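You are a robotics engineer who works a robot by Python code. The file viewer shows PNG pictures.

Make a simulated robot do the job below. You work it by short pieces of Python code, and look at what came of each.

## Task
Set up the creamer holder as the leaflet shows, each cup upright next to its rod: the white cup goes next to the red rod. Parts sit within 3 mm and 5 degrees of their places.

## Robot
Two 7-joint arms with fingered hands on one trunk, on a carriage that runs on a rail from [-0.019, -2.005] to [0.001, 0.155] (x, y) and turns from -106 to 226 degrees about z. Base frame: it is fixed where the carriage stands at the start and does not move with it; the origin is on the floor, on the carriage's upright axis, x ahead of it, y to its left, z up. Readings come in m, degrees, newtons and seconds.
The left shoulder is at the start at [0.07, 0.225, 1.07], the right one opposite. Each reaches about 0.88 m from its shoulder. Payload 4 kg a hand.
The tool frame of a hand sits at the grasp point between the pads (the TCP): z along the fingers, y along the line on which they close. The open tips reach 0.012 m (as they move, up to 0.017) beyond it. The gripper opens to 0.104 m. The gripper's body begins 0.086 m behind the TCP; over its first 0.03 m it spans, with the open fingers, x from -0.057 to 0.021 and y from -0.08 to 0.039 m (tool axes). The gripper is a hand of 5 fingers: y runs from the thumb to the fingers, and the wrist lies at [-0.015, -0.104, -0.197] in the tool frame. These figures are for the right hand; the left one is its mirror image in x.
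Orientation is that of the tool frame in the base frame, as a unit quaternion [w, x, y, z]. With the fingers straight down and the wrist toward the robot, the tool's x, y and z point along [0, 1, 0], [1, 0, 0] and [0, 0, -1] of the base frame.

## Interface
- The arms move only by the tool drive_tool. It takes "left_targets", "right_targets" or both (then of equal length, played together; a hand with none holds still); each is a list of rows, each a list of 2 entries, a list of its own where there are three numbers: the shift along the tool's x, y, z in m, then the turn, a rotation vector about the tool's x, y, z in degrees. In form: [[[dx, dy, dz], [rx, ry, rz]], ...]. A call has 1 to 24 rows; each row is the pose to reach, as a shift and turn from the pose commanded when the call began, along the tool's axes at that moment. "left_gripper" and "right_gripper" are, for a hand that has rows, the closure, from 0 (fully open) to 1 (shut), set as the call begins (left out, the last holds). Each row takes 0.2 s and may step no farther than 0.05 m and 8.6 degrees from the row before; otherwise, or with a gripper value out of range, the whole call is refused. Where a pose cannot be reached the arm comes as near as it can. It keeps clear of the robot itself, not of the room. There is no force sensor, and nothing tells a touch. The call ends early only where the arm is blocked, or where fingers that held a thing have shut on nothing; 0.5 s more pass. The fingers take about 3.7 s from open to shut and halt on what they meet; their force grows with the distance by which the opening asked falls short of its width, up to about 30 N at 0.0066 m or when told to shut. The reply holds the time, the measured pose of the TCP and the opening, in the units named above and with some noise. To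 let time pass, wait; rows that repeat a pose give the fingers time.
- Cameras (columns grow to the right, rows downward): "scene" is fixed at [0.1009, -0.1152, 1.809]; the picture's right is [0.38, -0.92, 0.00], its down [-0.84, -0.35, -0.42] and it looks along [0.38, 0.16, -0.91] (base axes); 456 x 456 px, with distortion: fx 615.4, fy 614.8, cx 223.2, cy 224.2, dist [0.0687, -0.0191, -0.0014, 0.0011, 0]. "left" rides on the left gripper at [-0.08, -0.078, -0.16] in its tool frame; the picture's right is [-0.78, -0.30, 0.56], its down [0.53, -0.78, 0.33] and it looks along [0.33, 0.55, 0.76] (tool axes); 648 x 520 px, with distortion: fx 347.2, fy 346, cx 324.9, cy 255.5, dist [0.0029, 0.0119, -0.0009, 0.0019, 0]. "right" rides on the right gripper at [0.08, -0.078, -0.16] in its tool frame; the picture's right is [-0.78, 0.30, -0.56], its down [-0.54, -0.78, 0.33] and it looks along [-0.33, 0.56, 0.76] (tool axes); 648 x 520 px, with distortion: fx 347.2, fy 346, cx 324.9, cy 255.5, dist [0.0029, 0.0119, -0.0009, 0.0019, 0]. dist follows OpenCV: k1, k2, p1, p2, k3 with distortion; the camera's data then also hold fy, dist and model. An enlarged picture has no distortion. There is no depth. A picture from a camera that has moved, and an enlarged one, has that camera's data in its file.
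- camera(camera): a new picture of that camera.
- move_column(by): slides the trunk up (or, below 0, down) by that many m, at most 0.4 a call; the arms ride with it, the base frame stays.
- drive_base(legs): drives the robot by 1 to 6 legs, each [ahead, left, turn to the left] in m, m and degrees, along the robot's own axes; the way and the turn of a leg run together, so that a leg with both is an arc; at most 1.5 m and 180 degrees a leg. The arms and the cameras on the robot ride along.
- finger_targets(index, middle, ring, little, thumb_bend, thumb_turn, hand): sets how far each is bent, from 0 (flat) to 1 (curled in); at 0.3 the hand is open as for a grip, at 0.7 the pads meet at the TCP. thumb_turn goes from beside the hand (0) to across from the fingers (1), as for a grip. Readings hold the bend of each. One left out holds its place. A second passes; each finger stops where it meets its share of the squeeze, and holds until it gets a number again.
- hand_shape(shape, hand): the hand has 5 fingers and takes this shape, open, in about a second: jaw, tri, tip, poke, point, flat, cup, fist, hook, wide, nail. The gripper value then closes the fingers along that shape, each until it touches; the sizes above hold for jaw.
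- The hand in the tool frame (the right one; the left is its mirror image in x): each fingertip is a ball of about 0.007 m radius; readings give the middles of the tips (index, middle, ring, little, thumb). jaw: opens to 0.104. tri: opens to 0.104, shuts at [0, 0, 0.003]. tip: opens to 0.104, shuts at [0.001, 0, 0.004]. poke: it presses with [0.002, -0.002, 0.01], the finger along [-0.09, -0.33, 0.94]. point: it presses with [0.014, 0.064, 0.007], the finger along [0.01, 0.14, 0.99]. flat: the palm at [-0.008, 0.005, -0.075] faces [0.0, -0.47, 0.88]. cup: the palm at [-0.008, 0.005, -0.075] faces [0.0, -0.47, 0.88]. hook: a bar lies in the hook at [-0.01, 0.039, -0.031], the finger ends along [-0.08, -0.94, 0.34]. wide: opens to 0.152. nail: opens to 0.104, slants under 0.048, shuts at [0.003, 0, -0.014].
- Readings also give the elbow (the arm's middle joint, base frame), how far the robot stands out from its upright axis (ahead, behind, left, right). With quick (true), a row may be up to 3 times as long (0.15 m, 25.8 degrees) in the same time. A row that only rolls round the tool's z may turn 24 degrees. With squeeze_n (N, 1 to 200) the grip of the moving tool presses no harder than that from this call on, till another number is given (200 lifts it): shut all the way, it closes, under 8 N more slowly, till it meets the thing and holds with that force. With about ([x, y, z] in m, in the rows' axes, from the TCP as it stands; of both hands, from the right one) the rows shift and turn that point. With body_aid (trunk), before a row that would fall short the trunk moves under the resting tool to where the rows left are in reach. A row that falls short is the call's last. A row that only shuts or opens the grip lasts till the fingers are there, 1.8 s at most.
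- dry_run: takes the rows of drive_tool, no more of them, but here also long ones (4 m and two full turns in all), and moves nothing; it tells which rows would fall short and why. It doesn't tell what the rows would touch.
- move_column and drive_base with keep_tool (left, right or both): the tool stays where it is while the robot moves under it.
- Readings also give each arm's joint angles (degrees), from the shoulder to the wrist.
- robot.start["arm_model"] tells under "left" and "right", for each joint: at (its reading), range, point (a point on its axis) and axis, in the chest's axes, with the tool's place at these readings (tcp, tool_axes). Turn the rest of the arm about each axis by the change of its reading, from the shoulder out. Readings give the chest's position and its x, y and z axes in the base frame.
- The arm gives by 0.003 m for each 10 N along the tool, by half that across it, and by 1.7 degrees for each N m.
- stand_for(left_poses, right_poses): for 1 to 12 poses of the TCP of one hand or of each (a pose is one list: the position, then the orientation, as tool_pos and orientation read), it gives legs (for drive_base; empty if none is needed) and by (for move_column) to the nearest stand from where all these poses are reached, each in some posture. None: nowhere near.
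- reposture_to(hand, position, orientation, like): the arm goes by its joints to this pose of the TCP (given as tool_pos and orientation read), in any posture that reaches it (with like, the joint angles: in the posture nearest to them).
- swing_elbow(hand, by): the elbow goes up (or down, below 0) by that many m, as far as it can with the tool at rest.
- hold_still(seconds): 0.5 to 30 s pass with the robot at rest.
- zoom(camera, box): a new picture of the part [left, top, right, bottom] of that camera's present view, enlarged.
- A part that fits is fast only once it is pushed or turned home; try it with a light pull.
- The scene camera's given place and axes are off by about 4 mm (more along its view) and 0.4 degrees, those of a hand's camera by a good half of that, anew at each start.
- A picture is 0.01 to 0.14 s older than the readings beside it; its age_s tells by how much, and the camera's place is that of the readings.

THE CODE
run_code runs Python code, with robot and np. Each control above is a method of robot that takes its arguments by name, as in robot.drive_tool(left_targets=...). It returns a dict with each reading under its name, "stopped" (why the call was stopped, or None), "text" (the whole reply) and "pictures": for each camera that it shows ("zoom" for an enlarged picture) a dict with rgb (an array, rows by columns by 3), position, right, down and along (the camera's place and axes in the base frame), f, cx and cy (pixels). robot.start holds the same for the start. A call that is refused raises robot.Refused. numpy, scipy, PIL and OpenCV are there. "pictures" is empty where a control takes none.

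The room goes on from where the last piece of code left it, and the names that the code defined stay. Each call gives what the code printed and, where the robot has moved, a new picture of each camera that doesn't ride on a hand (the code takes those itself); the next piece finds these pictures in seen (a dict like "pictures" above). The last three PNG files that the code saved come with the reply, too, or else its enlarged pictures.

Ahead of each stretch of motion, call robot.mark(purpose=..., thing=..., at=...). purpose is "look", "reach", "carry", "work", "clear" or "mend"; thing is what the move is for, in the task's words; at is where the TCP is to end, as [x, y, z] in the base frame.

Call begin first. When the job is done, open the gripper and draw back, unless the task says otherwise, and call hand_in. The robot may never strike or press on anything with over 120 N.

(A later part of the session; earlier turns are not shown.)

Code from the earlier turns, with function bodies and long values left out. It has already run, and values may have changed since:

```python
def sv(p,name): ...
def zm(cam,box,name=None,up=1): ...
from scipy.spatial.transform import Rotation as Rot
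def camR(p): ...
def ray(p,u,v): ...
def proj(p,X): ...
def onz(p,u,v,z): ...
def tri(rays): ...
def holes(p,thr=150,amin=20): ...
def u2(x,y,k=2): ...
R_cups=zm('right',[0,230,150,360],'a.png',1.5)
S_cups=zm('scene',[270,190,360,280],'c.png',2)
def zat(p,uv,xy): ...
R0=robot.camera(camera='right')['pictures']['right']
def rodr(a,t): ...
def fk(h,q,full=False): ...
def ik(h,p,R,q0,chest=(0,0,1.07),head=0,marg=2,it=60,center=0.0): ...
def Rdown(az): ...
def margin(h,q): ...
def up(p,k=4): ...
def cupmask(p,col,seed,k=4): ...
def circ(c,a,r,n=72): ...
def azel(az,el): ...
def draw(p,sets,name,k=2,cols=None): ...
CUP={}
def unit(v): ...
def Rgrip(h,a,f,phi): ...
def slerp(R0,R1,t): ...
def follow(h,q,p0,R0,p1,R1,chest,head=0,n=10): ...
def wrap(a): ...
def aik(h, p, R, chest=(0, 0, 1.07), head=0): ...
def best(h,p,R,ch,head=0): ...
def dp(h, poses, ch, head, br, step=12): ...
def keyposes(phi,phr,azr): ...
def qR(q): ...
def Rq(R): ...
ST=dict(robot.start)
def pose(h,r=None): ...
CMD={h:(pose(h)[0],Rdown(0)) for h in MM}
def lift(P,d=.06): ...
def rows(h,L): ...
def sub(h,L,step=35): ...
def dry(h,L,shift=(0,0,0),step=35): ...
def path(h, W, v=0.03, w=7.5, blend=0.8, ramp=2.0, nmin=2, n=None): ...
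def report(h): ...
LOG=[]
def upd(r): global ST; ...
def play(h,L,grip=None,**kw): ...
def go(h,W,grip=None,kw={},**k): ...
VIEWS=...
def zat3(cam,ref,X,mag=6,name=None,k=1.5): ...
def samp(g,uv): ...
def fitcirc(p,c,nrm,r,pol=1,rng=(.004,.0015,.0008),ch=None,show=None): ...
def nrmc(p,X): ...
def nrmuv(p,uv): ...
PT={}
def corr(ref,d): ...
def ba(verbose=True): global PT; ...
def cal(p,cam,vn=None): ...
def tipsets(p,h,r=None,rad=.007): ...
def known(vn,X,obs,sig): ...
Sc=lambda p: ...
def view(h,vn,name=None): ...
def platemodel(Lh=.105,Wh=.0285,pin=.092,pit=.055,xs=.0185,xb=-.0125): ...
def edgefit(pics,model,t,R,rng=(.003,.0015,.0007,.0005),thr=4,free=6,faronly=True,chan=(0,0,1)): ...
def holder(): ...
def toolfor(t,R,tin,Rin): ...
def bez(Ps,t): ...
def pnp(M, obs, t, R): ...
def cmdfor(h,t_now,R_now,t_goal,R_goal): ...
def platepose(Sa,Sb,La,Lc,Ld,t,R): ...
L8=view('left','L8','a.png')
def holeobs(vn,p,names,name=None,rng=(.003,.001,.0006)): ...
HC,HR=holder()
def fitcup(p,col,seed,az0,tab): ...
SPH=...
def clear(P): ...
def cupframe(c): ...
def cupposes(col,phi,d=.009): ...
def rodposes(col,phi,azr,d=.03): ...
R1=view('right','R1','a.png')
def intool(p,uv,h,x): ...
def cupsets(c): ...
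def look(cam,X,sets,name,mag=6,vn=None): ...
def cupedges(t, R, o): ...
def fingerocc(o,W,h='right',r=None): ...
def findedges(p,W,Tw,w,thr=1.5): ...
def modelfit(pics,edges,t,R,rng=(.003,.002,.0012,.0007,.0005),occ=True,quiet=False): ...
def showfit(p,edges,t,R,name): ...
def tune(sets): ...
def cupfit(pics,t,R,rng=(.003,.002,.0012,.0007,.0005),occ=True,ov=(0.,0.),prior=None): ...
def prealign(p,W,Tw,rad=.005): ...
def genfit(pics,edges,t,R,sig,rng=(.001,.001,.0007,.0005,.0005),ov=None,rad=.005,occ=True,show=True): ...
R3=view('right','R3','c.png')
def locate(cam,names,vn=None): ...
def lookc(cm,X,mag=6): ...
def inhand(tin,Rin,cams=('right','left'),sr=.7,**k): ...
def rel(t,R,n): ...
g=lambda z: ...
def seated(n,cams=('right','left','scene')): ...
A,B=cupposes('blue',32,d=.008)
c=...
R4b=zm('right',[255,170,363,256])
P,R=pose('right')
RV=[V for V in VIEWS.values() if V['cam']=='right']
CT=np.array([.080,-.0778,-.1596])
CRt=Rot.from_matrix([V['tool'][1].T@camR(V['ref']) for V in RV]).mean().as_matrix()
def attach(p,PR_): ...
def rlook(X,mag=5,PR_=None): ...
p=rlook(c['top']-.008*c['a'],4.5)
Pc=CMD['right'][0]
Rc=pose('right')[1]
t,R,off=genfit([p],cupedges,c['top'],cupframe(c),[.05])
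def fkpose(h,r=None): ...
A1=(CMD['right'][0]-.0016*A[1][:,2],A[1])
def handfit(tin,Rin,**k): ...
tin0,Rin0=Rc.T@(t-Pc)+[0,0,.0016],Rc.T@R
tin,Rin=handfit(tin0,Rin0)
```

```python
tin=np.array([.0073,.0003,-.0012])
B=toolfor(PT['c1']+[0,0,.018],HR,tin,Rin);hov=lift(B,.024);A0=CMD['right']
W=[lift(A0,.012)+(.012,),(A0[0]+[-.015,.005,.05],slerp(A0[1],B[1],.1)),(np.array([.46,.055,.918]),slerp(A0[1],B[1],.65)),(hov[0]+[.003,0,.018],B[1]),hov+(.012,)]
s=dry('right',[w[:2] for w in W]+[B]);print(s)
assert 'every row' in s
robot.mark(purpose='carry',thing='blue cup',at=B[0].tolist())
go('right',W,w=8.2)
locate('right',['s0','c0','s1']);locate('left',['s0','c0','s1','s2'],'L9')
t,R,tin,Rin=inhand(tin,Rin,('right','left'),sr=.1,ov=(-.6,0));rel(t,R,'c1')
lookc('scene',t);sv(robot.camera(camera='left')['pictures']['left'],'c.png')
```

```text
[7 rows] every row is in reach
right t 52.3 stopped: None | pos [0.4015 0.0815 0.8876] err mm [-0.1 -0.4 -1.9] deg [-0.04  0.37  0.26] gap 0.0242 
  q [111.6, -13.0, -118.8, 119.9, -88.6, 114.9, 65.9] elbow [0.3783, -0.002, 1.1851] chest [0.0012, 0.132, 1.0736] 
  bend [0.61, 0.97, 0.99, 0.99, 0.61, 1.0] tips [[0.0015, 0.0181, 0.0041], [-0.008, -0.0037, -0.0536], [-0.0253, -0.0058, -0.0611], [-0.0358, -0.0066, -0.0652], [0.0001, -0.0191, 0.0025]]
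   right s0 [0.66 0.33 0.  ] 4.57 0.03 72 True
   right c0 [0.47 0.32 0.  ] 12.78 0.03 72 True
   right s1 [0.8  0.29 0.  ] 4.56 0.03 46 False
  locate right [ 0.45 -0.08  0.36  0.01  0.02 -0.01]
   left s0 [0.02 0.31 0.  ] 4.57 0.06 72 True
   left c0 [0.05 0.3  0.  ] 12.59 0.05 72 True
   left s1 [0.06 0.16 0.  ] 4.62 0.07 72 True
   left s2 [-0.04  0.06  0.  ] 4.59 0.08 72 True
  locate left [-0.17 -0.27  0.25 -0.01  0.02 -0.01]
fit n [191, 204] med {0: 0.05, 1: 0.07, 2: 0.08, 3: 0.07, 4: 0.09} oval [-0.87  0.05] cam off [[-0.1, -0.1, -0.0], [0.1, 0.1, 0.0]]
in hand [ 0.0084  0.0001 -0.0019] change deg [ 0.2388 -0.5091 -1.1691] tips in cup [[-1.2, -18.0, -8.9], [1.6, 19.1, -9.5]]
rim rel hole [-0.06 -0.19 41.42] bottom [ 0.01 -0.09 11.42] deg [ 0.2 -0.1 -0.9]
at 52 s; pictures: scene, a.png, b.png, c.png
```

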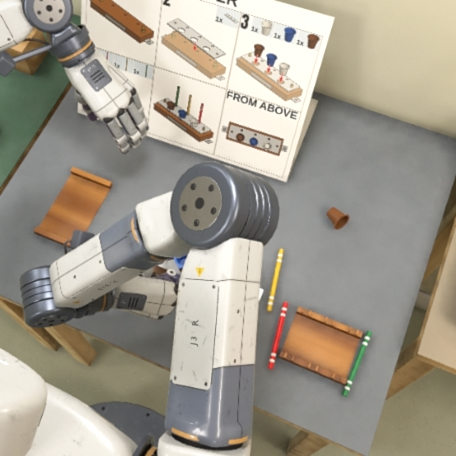

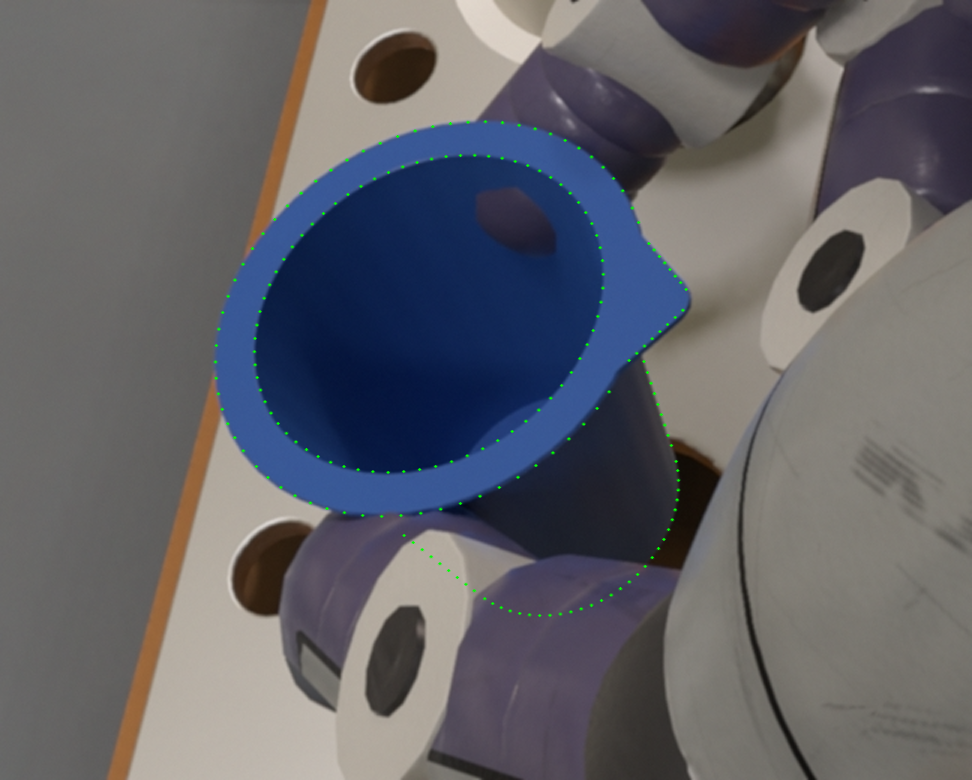

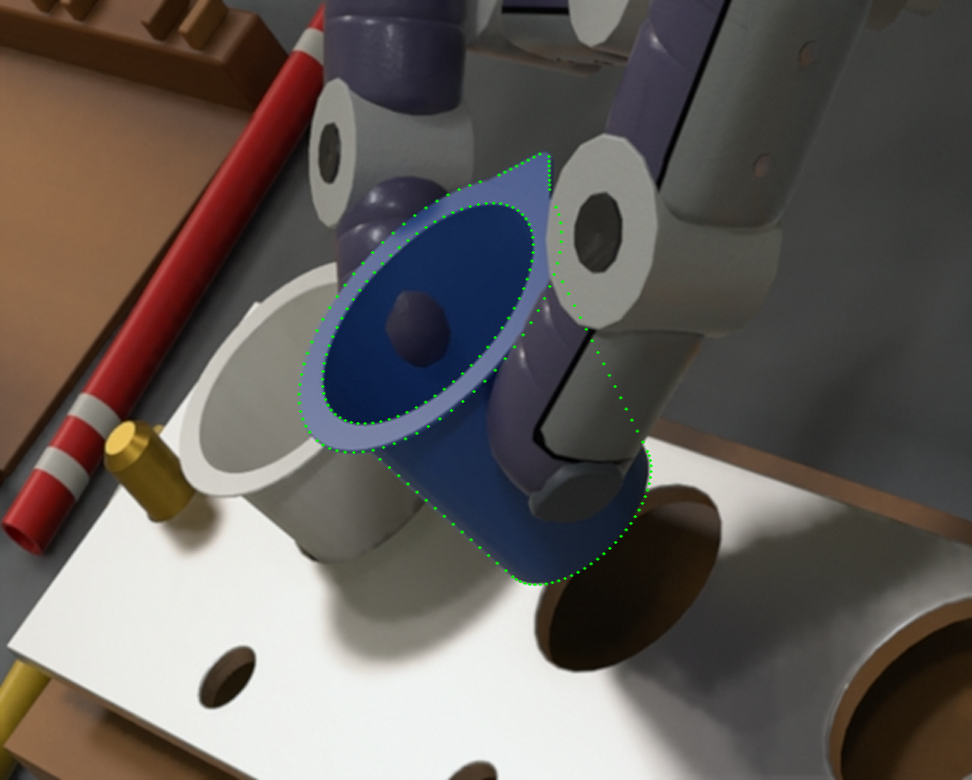

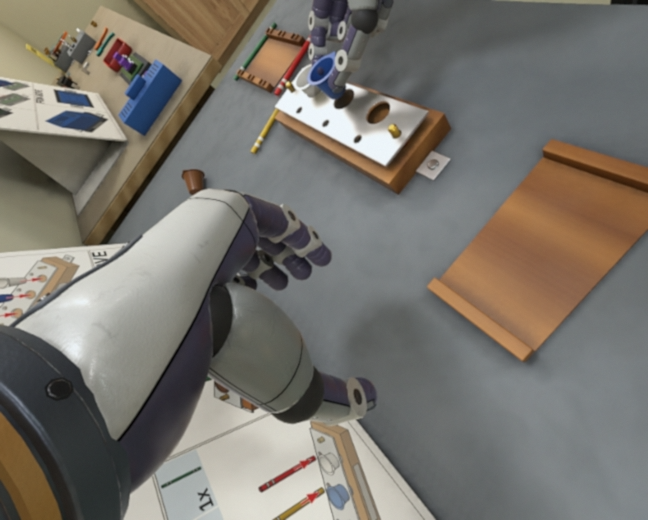

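```python
g=lambda z:cmdfor('right',t,R,PT['c1']+[0,0,z],HR)
L=[g(z) for z in (.038,.033,.028,.024,.021,.0192)]
s=dry('right',L);print(s);assert 'every row' in s
play('right',L)
locate('right',['s0','c0','s2']);locate('left',['s0','c0','s1','s2'],'L9')
t,R,tin,Rin=inhand(tin,Rin,('right','left'),sr=.1,ov=(-.8,0));rel(t,R,'c1')
look('right',PT['c1']+[0,-.03,.015],[],'c.png',4.5)
```

```text
[6 rows] every row is in reach
right t 53.8 stopped: None | pos [0.4031 0.0802 0.8673] err mm [ 1.4 -1.8  0. ] deg [-0.36 -0.08  0.01] gap 0.0242 
  q [108.1, -14.2, -121.7, 118.9, -91.6, 114.7, 67.1] elbow [0.385, 0.0055, 1.1642] chest [0.0004, 0.1326, 1.0745] 
  bend [0.61, 0.97, 0.99, 0.99, 0.61, 1.0] tips [[0.0015, 0.0181, 0.0041], [-0.008, -0.0037, -0.0536], [-0.0253, -0.0058, -0.0611], [-0.0358, -0.0066, -0.0652], [0.0001, -0.0191, 0.0025]]
   right s0 [-0.45  0.43  0.  ] 4.55 0.02 72 True
   right c0 [-0.54  0.35  0.  ] 12.73 0.03 72 True
   right s2 [-0.23  0.63  0.  ] 4.51 0.03 72 True
  locate right [-0.33 -0.35  0.03  0.02  0.04  0.05]
   left s0 [-0.03  0.31  0.  ] 4.59 0.07 72 True
   left c0 [0.08 0.3  0.  ] 12.59 0.06 71 True
   left s1 [0.04 0.18 0.  ] 4.61 0.08 72 True
   left s2 [-0.05  0.11  0.  ] 4.59 0.08 72 True
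  locate left [-0.19 -0.21  0.14 -0.01  0.02 -0.01]
fit n [189, 196] med {0: 0.06, 1: 0.05, 2: 0.26, 3: 0.17, 4: 0.11} oval [-0.69  0.01] cam off [[-0.0, 0.0, -0.1], [0.0, -0.0, 0.1]]
in hand [ 0.007   0.     -0.0016] change deg [ 0.728   1.6735 -0.0581] tips in cup [[-0.5, -18.3, -7.3], [2.3, 18.8, -8.3]]
rim rel hole [ 1.07 -1.2  19.77] bottom [  0.43  -0.97 -10.23] deg [ 0.4  1.2 -0.3]
at 54 s; pictures: scene, a.png, b.png, c.png
```

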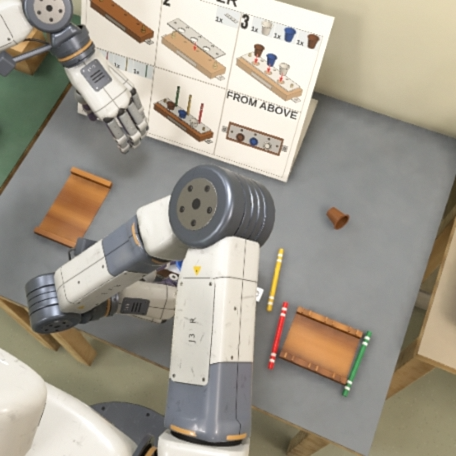

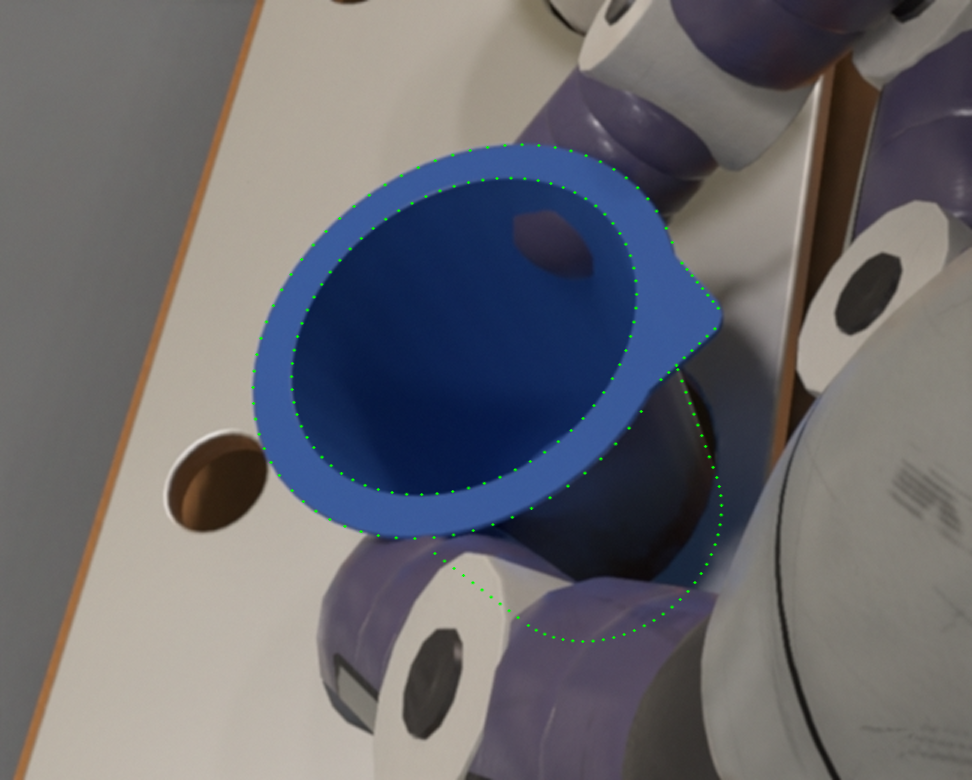

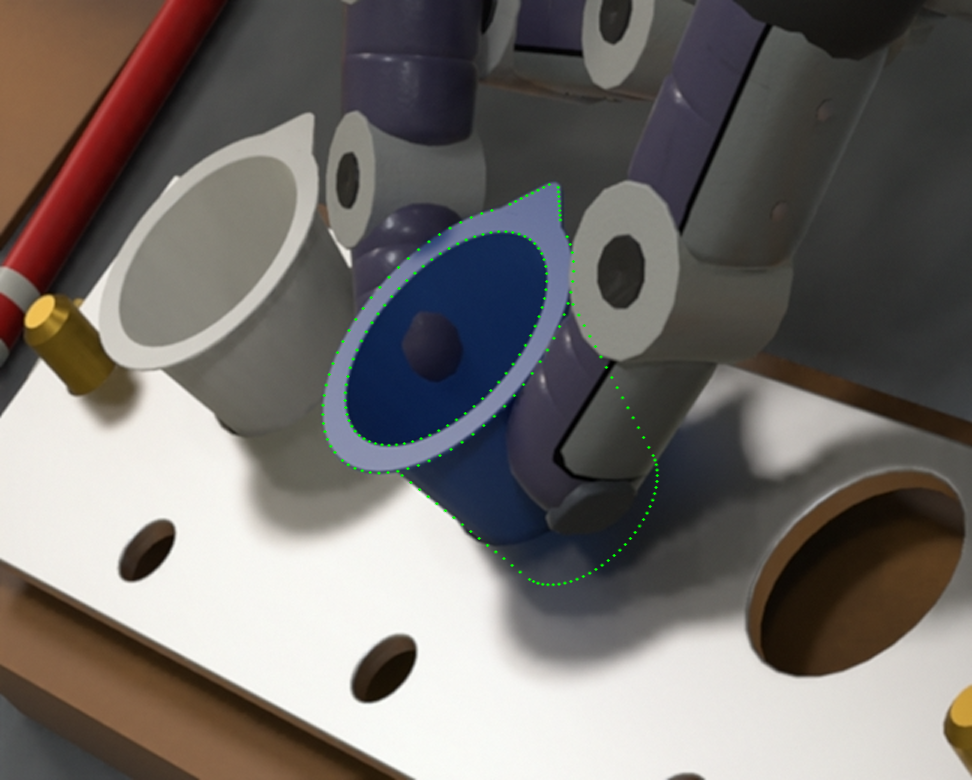

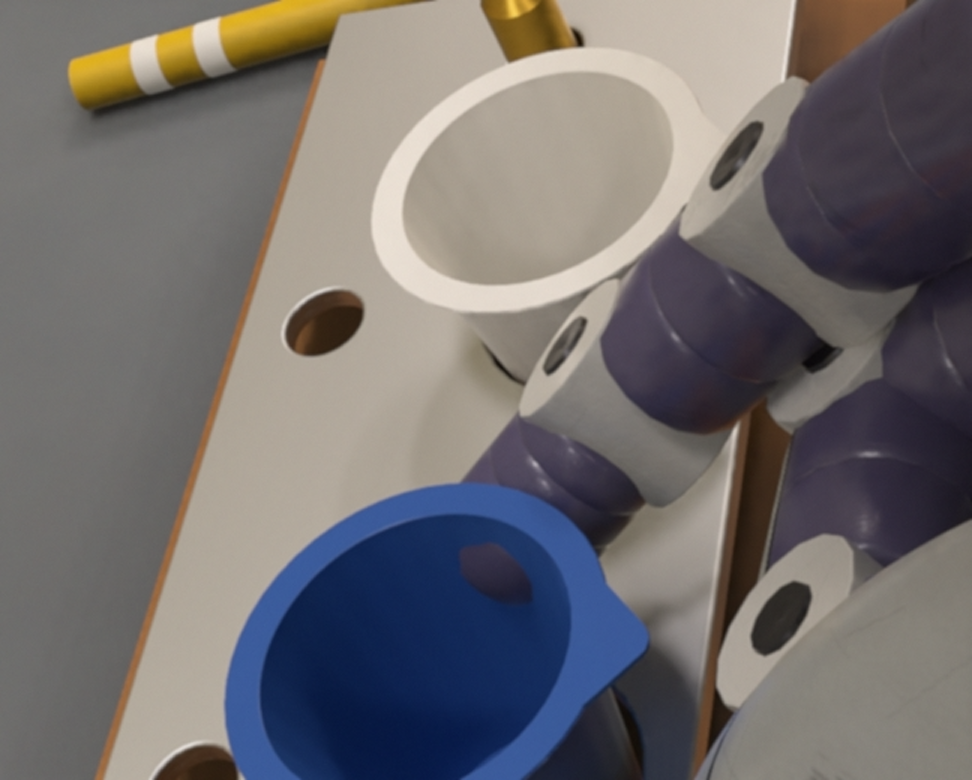

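```python
b=(CMD['right'][0]+[-.0008,.001,-.0013],CMD['right'][1])
play('right',[b])
out=(b[0]-.024*b[1][:,2]+[0,0,.03],b[1])
print(dry('right',[(b[0]-.015*b[1][:,2],b[1]),out]))
robot.mark(purpose='clear',thing='blue cup',at=out[0].tolist())
play('right',[b],grip=1-.035/.104)
locate('right',['s0','c0','s2']);locate('left',['s0','c0','s1','s2'],'L9')
tB,RB=seated('c1',('right','left'))
P,Rt=pose('right');print('tips rel cup',((P+np.array(ST['right_fingertips'])[::4]@Rt.T-tB)@HR*1e3).round(1))
look('right',PT['c1']+[0,-.02,.015],[],'c.png',4)
```

```text
right t 54.4 stopped: None | pos [0.4005 0.0813 0.8659] err mm [-0.4 -1.7 -0.1] deg [-0.36 -0.08  0.01] gap 0.0242 
  q [107.9, -14.4, -121.8, 118.7, -91.5, 114.7, 67.3] elbow [0.3829, 0.004, 1.1657] chest [0.0005, 0.1326, 1.0745] 
  bend [0.61, 0.97, 0.99, 0.99, 0.61, 1.0] tips [[0.0015, 0.0181, 0.0041], [-0.008, -0.0037, -0.0536], [-0.0253, -0.0058, -0.0611], [-0.0358, -0.0066, -0.0652], [0.0001, -0.0191, 0.0025]]
[2 rows] every row is in reach
right t 55.6 stopped: None | pos [0.4005 0.0813 0.8659] err mm [-0.4 -1.7 -0.1] deg [-0.36 -0.08  0.01] gap 0.0321 
  q [107.9, -14.4, -121.8, 118.8, -91.5, 114.7, 67.3] elbow [0.3829, 0.004, 1.1657] chest [0.0005, 0.1326, 1.0745] 
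  bend [0.57, 0.97, 0.99, 0.99, 0.58, 1.0] tips [[-0.0002, 0.0228, 0.0042], [-0.0092, -0.0041, -0.053], [-0.0253, -0.0058, -0.0611], [-0.0358, -0.0066, -0.0652], [0.0014, -0.0239, 0.0034]]
   right s0 [-1.38 -0.71  0.  ] 4.55 0.02 72 True
   right c0 [-1.53 -0.77  0.  ] 12.73 0.04 72 True
   right s2 [-1.32 -0.6   0.  ] 4.51 0.03 72 True
  locate right [-1.3   0.54 -0.17 -0.02 -0.01  0.04]
   left s0 [-0.06  0.21  0.  ] 4.59 0.07 72 True
   left c0 [0.02 0.21 0.  ] 12.59 0.07 71 True
   left s1 [0.01 0.07 0.  ] 4.62 0.07 72 True
   left s2 [-0.08 -0.02  0.  ] 4.6 0.08 72 True
  locate left [-0.16 -0.18  0.19 -0.01  0.02 -0.01]
fit n [155, 165] med {0: 0.07, 1: 0.05, 3: 0.09, 4: 0.1} oval [0.25 0.03] cam off [[0.0, -0.0, -0.0], [-0.0, 0.0, 0.0]]
rim rel hole [ 0.02 -0.18 18.13] bottom [  0.19   0.21 -11.86] deg [ 0.7 -0.3 -0.2]
tips rel cup [[ -3.8 -22.8  -8.6]
 [  2.8  23.5  -7.5]]
at 56 s; pictures: scene, a.png, b.png, c.png
```

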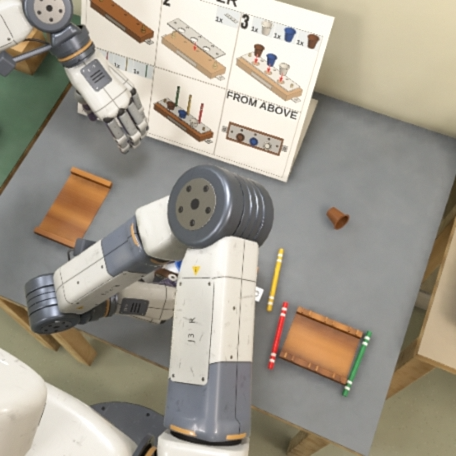

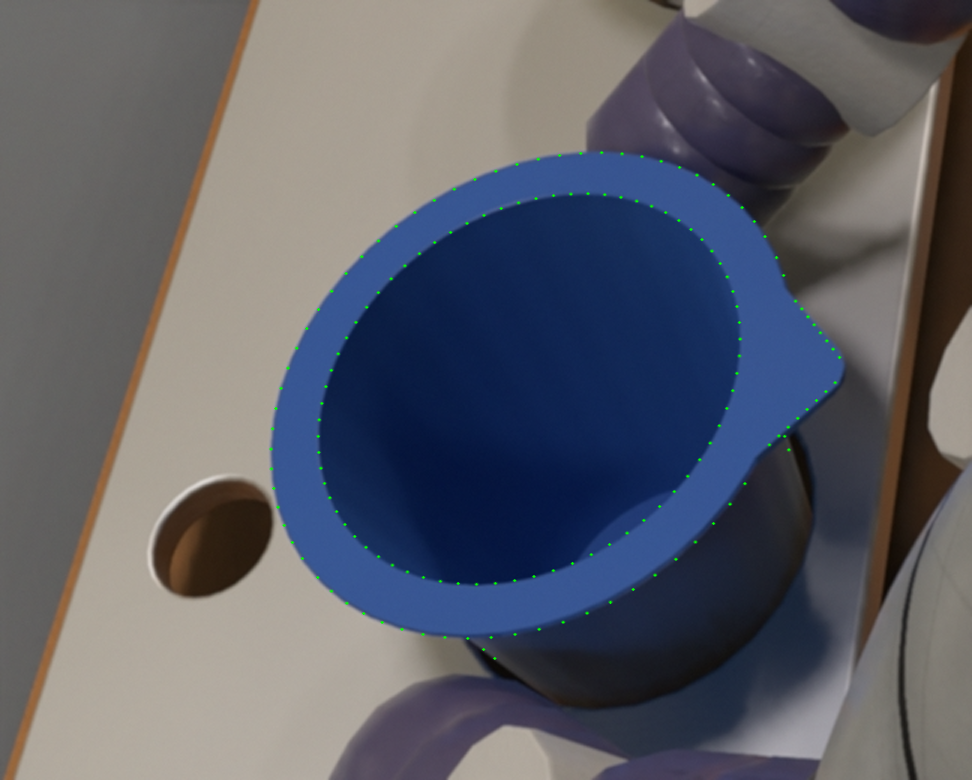

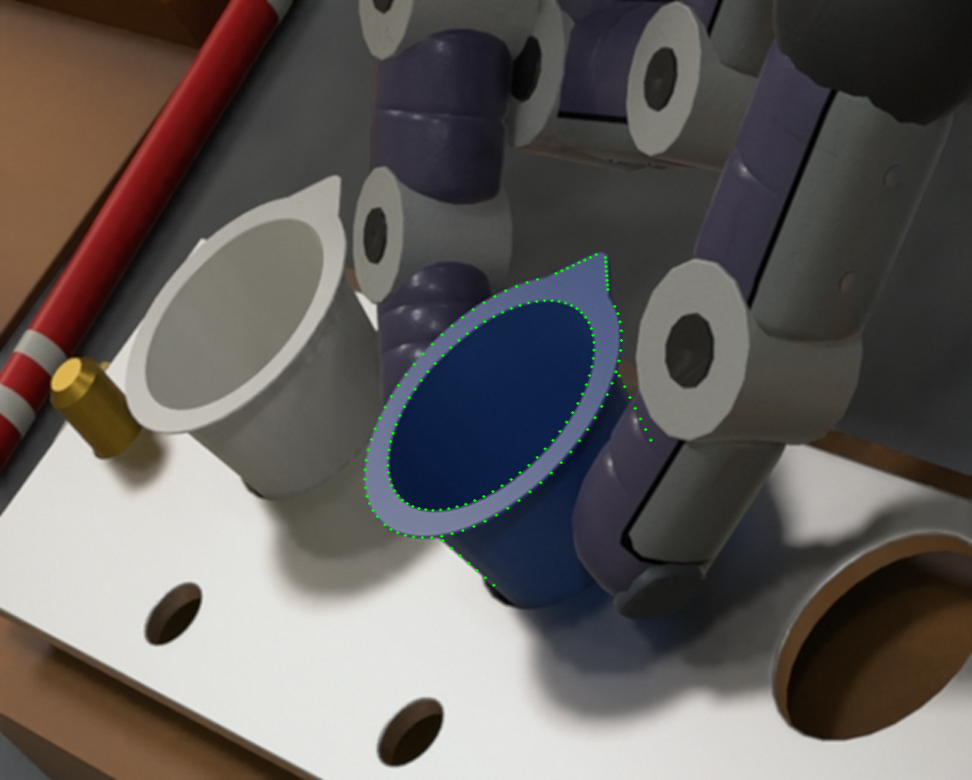

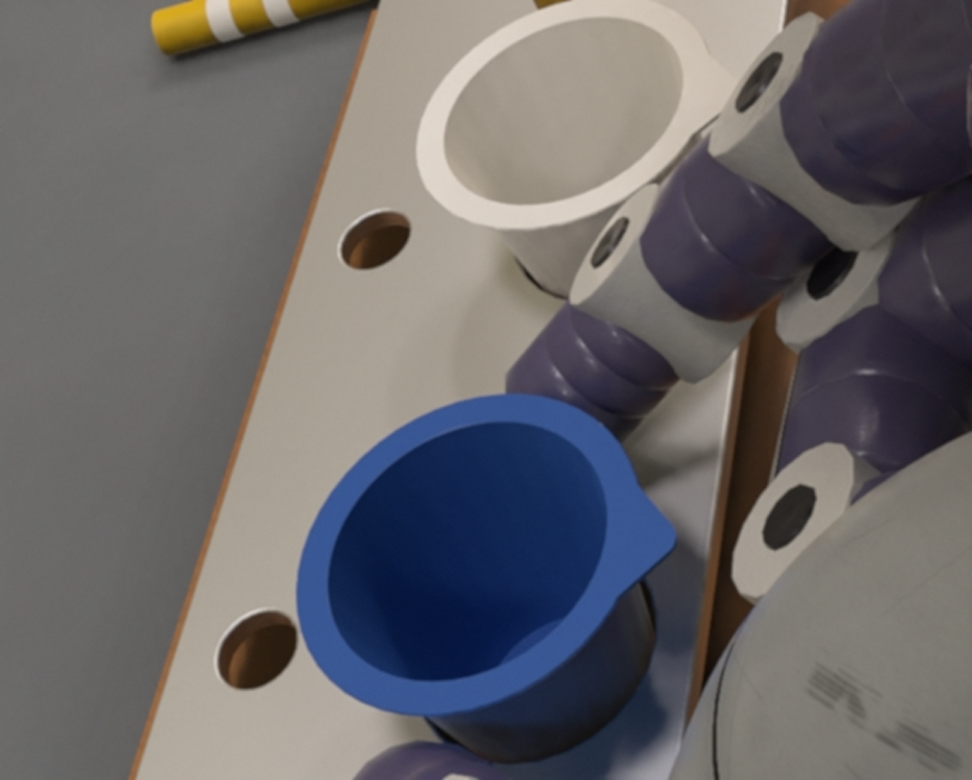

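```python
c=CUP['brown']
t,R,off=genfit([Sc(S_cups),lookc('left',c['top']),cal(R4b,'right'),cal(R_cups,'right')],cupedges,c['top'],cupframe(c),[.1,.2,1,1],rad=.003)
print((t-c['top'])*1e3,np.degrees(Rot.from_matrix(cupframe(c).T@R).as_rotvec()))
CUP['brown']=dict(top=t,a=R[:,2],tab=-R[:,0])
fh=unit(b[1][:,2]*[1,1,0])
for phi in [42,46,50]:
    A,B=cupposes('brown',phi,d=.008);pre=(A[0]-.02*A[1][:,2]+[0,0,.025],A[1])
    W=[(b[0]-.015*fh+[0,0,.005],b[1],.008),(b[0]-.02*fh+[0,0,.045],b[1],.018),(np.array([.47,-.02,.94]),slerp(b[1],A[1],.4)),(pre[0]+[0,0,.02],slerp(b[1],A[1],.95)),pre+(.018,)]
    print(phi,dry('right',[w[:2] for w in W]+[A,lift(A),(np.array([.47,.02,.94]),slerp(A[1],B[1],.6)),lift(B,.05),B]),len(path('right',W,w=8.2)),min(min(v[0] for v in clear(P).values()) for P in path('right',W,w=8.2)))
```

```text
fit n [217, 156, 170, 214] med {0: 0.05, 1: 0.03, 2: 0.03, 3: 0.05, 4: 0.04} oval [-0. -0.] cam off [[0.0, 0.0, 0.0], [-0.1, -0.2, -0.2], [-1.6, -0.0, 0.4], [-0.6, 0.1, 1.5]]
[0.59   0.0366 0.4988] [-0.6375  0.3755 -2.3145]
42 [16 rows] every row is in reach 25 63
46 [16 rows] every row is in reach 25 64
50 [16 rows] every row is in reach 25 65
at 56 s; pictures: scene, a.png, b.png, c.png
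```

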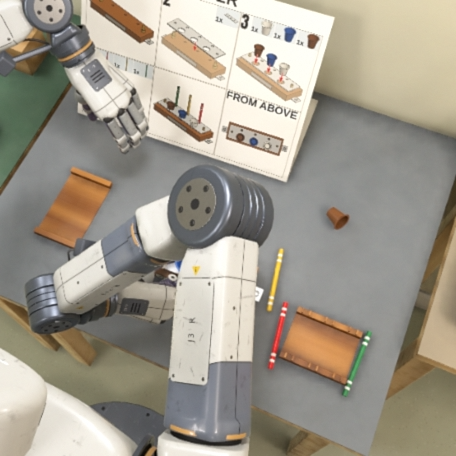

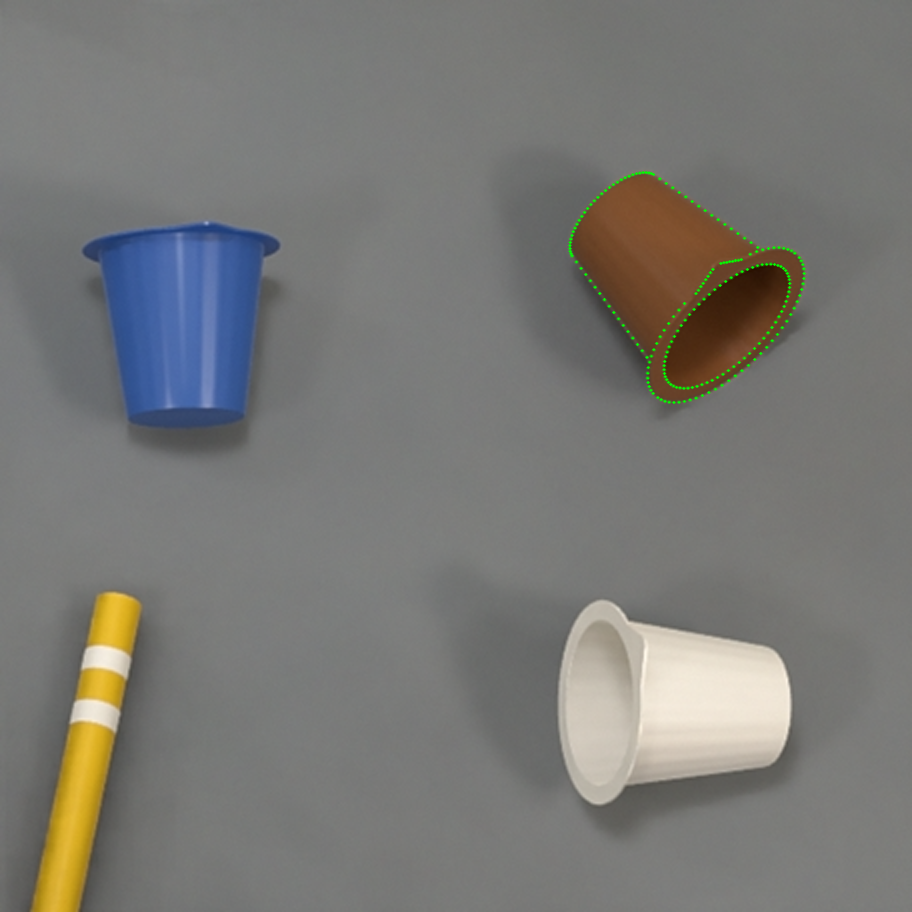

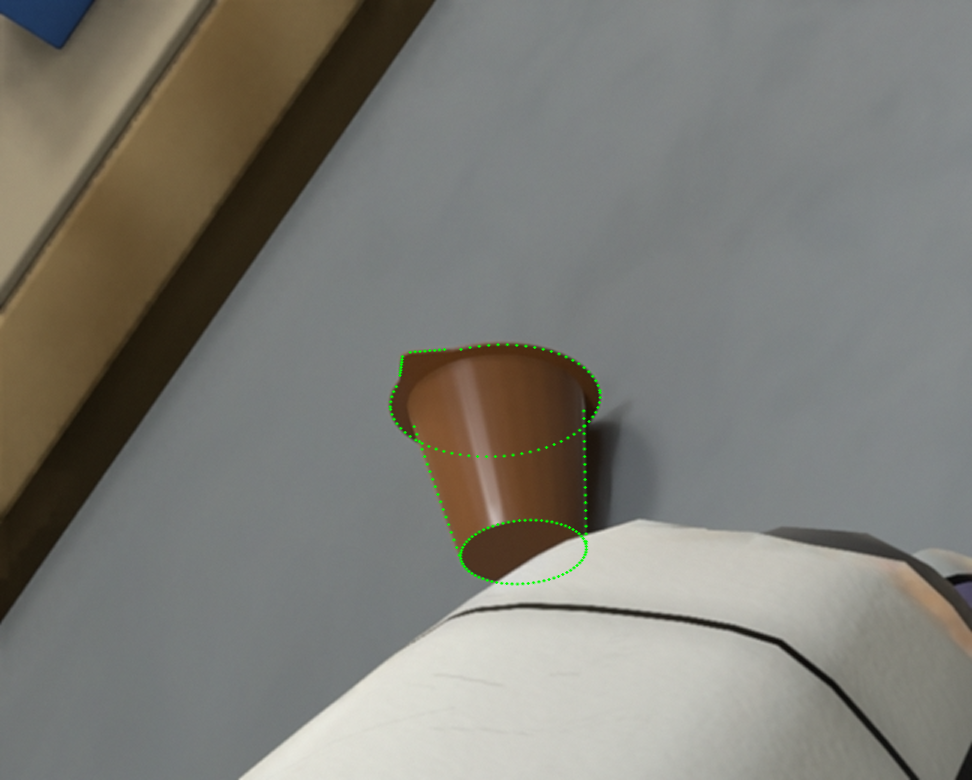

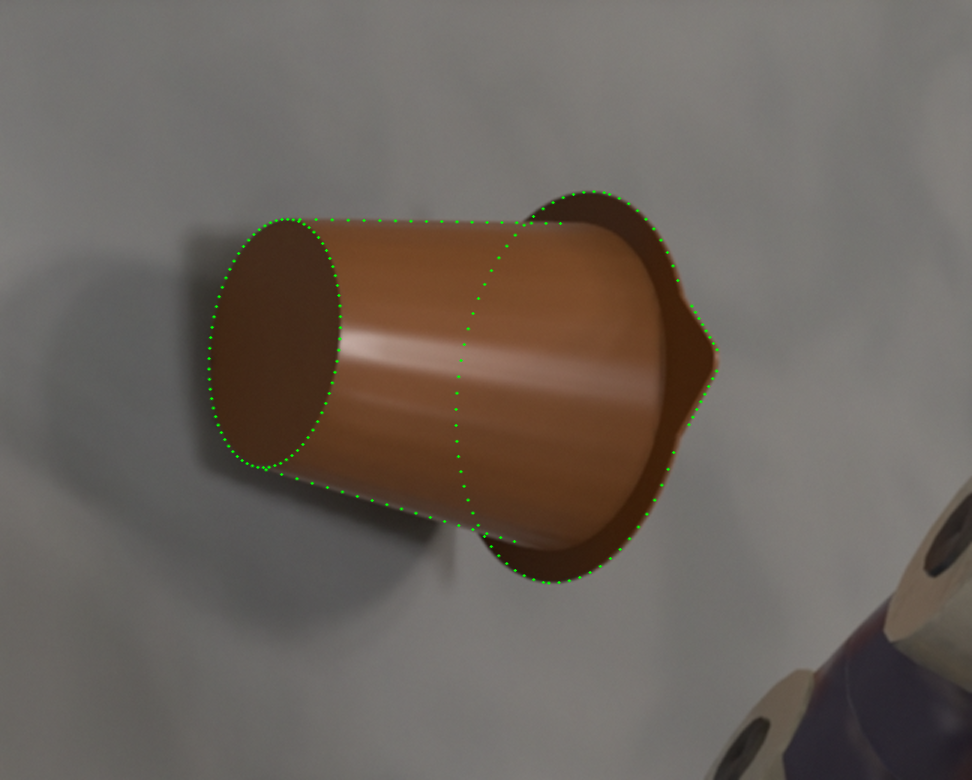

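```python
r0,r3,l8=cal(R0,'right'),cal(R3,'right'),cal(L8,'left')
print('handle',tri([ray(r0,257,398),ray(r3,258,35),ray(l8,150,100)]))
print('box bottom edge',onz(r3,222,87,.82),onz(r3,309,83,.82),onz(l8,163,158,.82),onz(l8,206,96,.82))
print('leaflet corner',onz(r0,285,340,.82),onz(l8,141,162,.82),onz(l8,88,238,.82))
A,B=cupposes('brown',46,d=.008)
for n in ['wrist','cam']:print(n,A[0]+A[1]@SPH[n][0],B[0]+B[1]@SPH[n][0])
```

```text
handle (array([ 0.5415, -0.3832,  0.9055]), [0.0007808334228599874, 0.0025324071385385513, 0.001957583643373715])
box bottom edge [ 0.6414 -0.4293  0.82  ] [ 0.4942 -0.4236  0.82  ] [ 0.6193 -0.4416  0.82  ] [ 0.4761 -0.4398  0.82  ]
leaflet corner [ 0.651 -0.425  0.82 ] [ 0.6632 -0.5228  0.82  ] [ 0.8669 -0.5278  0.82  ]
wrist [ 0.628  -0.2618  1.0134] [0.2718 0.2612 0.9985]
cam [ 0.5745 -0.3087  0.9367] [0.3586 0.229  1.0471]
at 56 s; pictures: none, as the robot has not moved
```

```python
r1=cal(R1,'right')
print('front corner',tri([ray(r0,122,493),ray(r3,355,98)]));print('far corner',tri([ray(r0,279,209),ray(r3,63,109),ray(r1,334,250)]))
print('box top',tri([ray(r0,253,340),ray(r3,211,51)]),tri([ray(r0,199,443),ray(r3,314,46)]))
print('leaflet corner',tri([ray(r0,285,340),ray(l8,141,162)]))
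for phi in [40,43,46]:
    A,B=cupposes('brown',phi,d=.008);print(phi,A[0]+A[1]@SPH['cam'][0])
```

```text
front corner (array([ 0.4134, -0.3072,  0.8487]), [0.0017262939388139182, 0.001726293938813964])
far corner (array([ 0.8337, -0.31  ,  0.8528]), [0.0027165616947303624, 0.0009983106755603601, 0.0033323118375339776])
box top (array([ 0.6011, -0.3517,  0.8997]), [0.0005254805702399436, 0.0005254805702398006]) (array([ 0.4706, -0.3466,  0.8965]), [0.007668178748344714, 0.007668178748344732])
leaflet corner (array([ 0.6391, -0.4094,  0.8582]), [0.001930458142901075, 0.001930458142901371])
40 [ 0.5808 -0.2991  0.9532]
43 [ 0.5775 -0.3041  0.9451]
46 [ 0.5745 -0.3087  0.9367]
at 56 s; pictures: none, as the robot has not moved
```

```python
A,B=cupposes('brown',43,d=.008);pre=(A[0]-.02*A[1][:,2]+[0,0,.02],A[1])
out=(b[0]-.019*fh+[0,0,.04],b[1])
robot.mark(purpose='clear',thing='blue cup',at=out[0].tolist())
go('right',[(b[0]-.015*fh+[0,0,.005],b[1],.008),out+(.02,)],blend=.5,grip=1-.039/.104)
W=[(out[0]+[.01,-.012,.018],slerp(b[1],A[1],.04)),(np.array([.47,-.02,.935]),slerp(b[1],A[1],.4)),(pre[0]+[0,0,.02],slerp(b[1],A[1],.95)),pre+(.018,)]
robot.mark(purpose='reach',thing='brown cup',at=A[0].tolist())
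go('right',W,w=8.2,grip=1-.044/.104)
c=CUP['brown']
def pregrasp(c):
    Pc=CMD['right'][0];Rc=pose('right')[1];p=rlook(c['top']-.008*c['a'],4.5)
    t,R,off=genfit([p],cupedges,c['top'],cupframe(c),[.05])
    print('in tool',Rc.T@(t-.008*R[:,2]-Pc)*1e3,'implied tool err',(c['top']-t)*1e3,np.degrees(Rot.from_matrix(cupframe(c).T@R).as_rotvec()));return t,R
t,R=pregrasp(c);R5=view('right','R5','b.png')
```

```text
right t 57.3 stopped: None | pos [0.3844 0.0865 0.9065] err mm [2.3 0.5 0.5] deg [-0.09  0.05  0.02] gap 0.0391 
  q [114.6, -14.4, -115.9, 122.2, -84.4, 115.3, 67.6] elbow [0.3697, 0.0083, 1.2024] chest [0.0004, 0.1315, 1.0742] 
  bend [0.55, 0.93, 0.95, 0.96, 0.55, 1.0] tips [[0.0001, 0.0253, 0.0044], [-0.0093, -0.0039, -0.0471], [-0.0247, -0.0077, -0.0557], [-0.0364, -0.0082, -0.0619], [0.0003, -0.0273, 0.003]]
right t 62.0 stopped: None | pos [ 0.5876 -0.1354  0.8755] err mm [ 1.  -0.3 -1.1] deg [-0.26  0.02  0.07] gap 0.0439 
  q [95.6, 46.4, -104.2, 62.7, -36.8, 91.1, 35.7] elbow [0.3183, -0.3268, 1.0937] chest [-0.0005, 0.1322, 1.075] 
  bend [0.53, 0.93, 0.95, 0.96, 0.54, 1.0] tips [[0.0005, 0.0287, 0.0039], [-0.0093, -0.0039, -0.0471], [-0.0247, -0.0077, -0.0557], [-0.0364, -0.0082, -0.0619], [-0.0006, -0.0301, 0.003]]
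fit n [194] med {0: 0.03, 1: 0.03, 2: 0.01, 3: 0.04, 4: 0.21} oval [-0.  0.] cam off [[0.0, 0.0, -0.0]]
in tool [ 9.3162 -0.0711 41.7022] implied tool err [-0.3551 -0.2747 -0.0034] [-0.07   -0.3437 -0.1255]
at 62 s; pictures: scene, a.png, b.png
```

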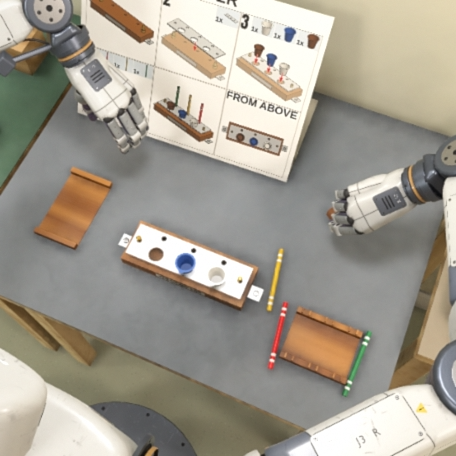

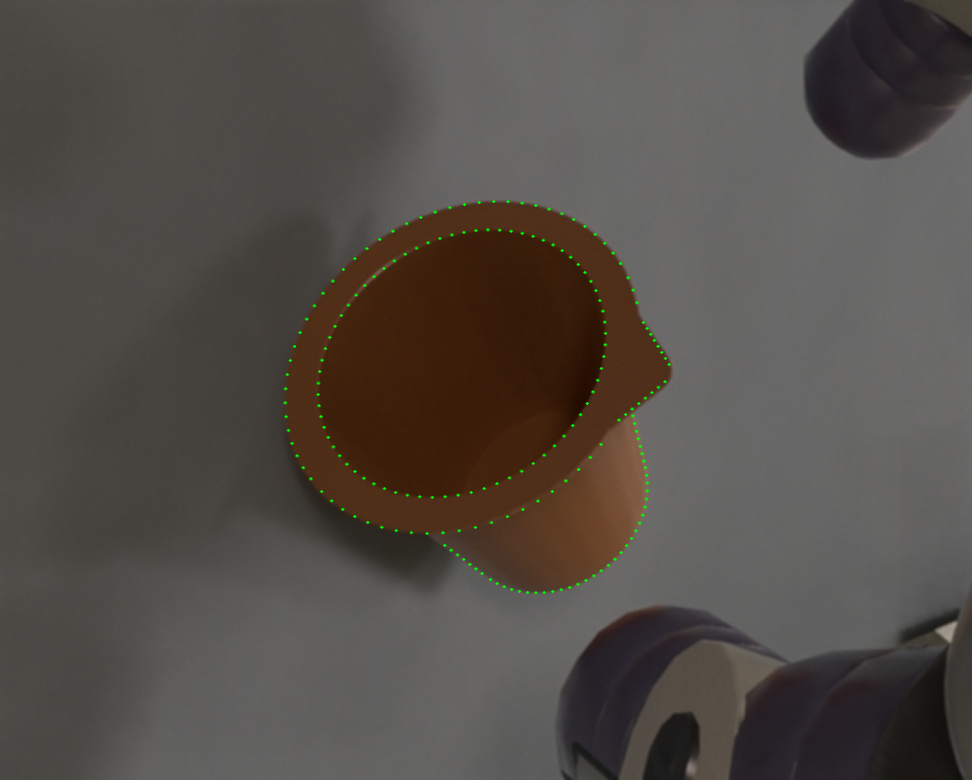

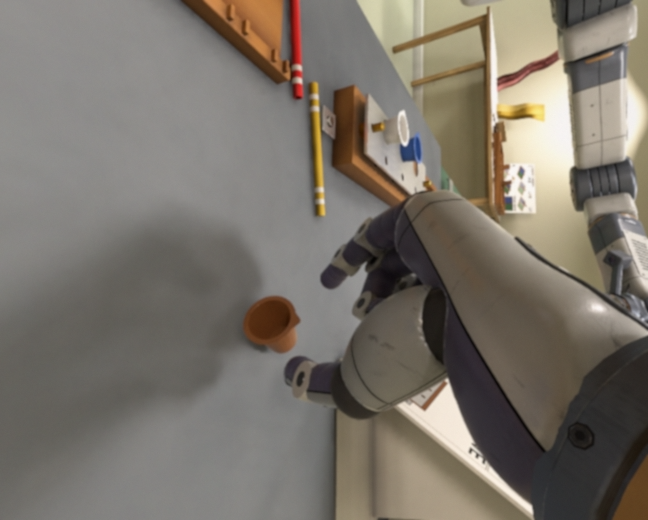

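```python
S_after=zm('scene',[165,228,241,304],'b.png',2)
A=(A[0]+[0,0,.0005],A[1])
go('right',[(A[0]-.007*A[1][:,2],A[1],.016),A+(.008,)],blend=.5)
t,R=pregrasp(c);Pc=CMD['right'][0];Rc=pose('right')[1];gp=Rc.T@(t-.008*R[:,2]-Pc)
if np.linalg.norm(gp-[0,0,.004])<.0022:
    play('right',[A],grip=1.0,squeeze_n=3)
    tin,Rin=handfit(Rc.T@(t-Pc),Rc.T@R)
```

```text
right t 63.5 stopped: None | pos [ 0.5946 -0.1267  0.8395] err mm [ 2.6  0.2 -0.1] deg [-0.27 -0.02  0.22] gap 0.0439 
  q [91.5, 44.3, -104.1, 60.6, -37.5, 88.5, 33.3] elbow [0.3237, -0.3155, 1.0758] chest [-0.0005, 0.1322, 1.075] 
  bend [0.53, 0.93, 0.95, 0.96, 0.54, 1.0] tips [[0.0005, 0.0287, 0.0039], [-0.0093, -0.0039, -0.0471], [-0.0247, -0.0077, -0.0557], [-0.0364, -0.0082, -0.0619], [-0.0006, -0.0301, 0.003]]
fit n [191] med {0: 0.04, 1: 0.03, 2: 0.03, 3: 0.06, 4: 0.17} oval [-0. -0.] cam off [[0.0, -0.0, 0.0]]
in tool [ 0.4468 -0.1367  3.622 ] implied tool err [ 0.2148  0.5549 -0.6257] [ 0.098  -0.1655 -0.1836]
right t 65.0 stopped: None | pos [ 0.5946 -0.1269  0.8397] err mm [2.6 0.  0.1] deg [-0.27 -0.02  0.22] gap 0.0224 
  q [91.6, 44.4, -104.1, 60.7, -37.5, 88.5, 33.3] elbow [0.3277, -0.3183, 1.0752] chest [-0.0004, 0.1322, 1.075] 
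  bend [0.62, 0.95, 0.97, 0.98, 0.61, 1.0] tips [[0.0013, 0.0171, 0.0042], [-0.0083, -0.0046, -0.0513], [-0.0243, -0.0066, -0.059], [-0.0365, -0.0071, -0.065], [0.0008, -0.0194, 0.0026]]
fit n [184] med {0: 0.05, 1: 0.04, 2: 0.12, 3: 0.11, 4: 0.16} oval [-0.63  0.34] cam off [[0.0, 0.0, -0.0]]
in hand [ 0.0068 -0.0001 -0.0015] change deg [1.4228 0.7905 0.2541] tips in cup [[-1.8, -17.4, -7.4], [1.5, 19.0, -7.7]]
at 65 s; pictures: scene, b.png, a.png
```

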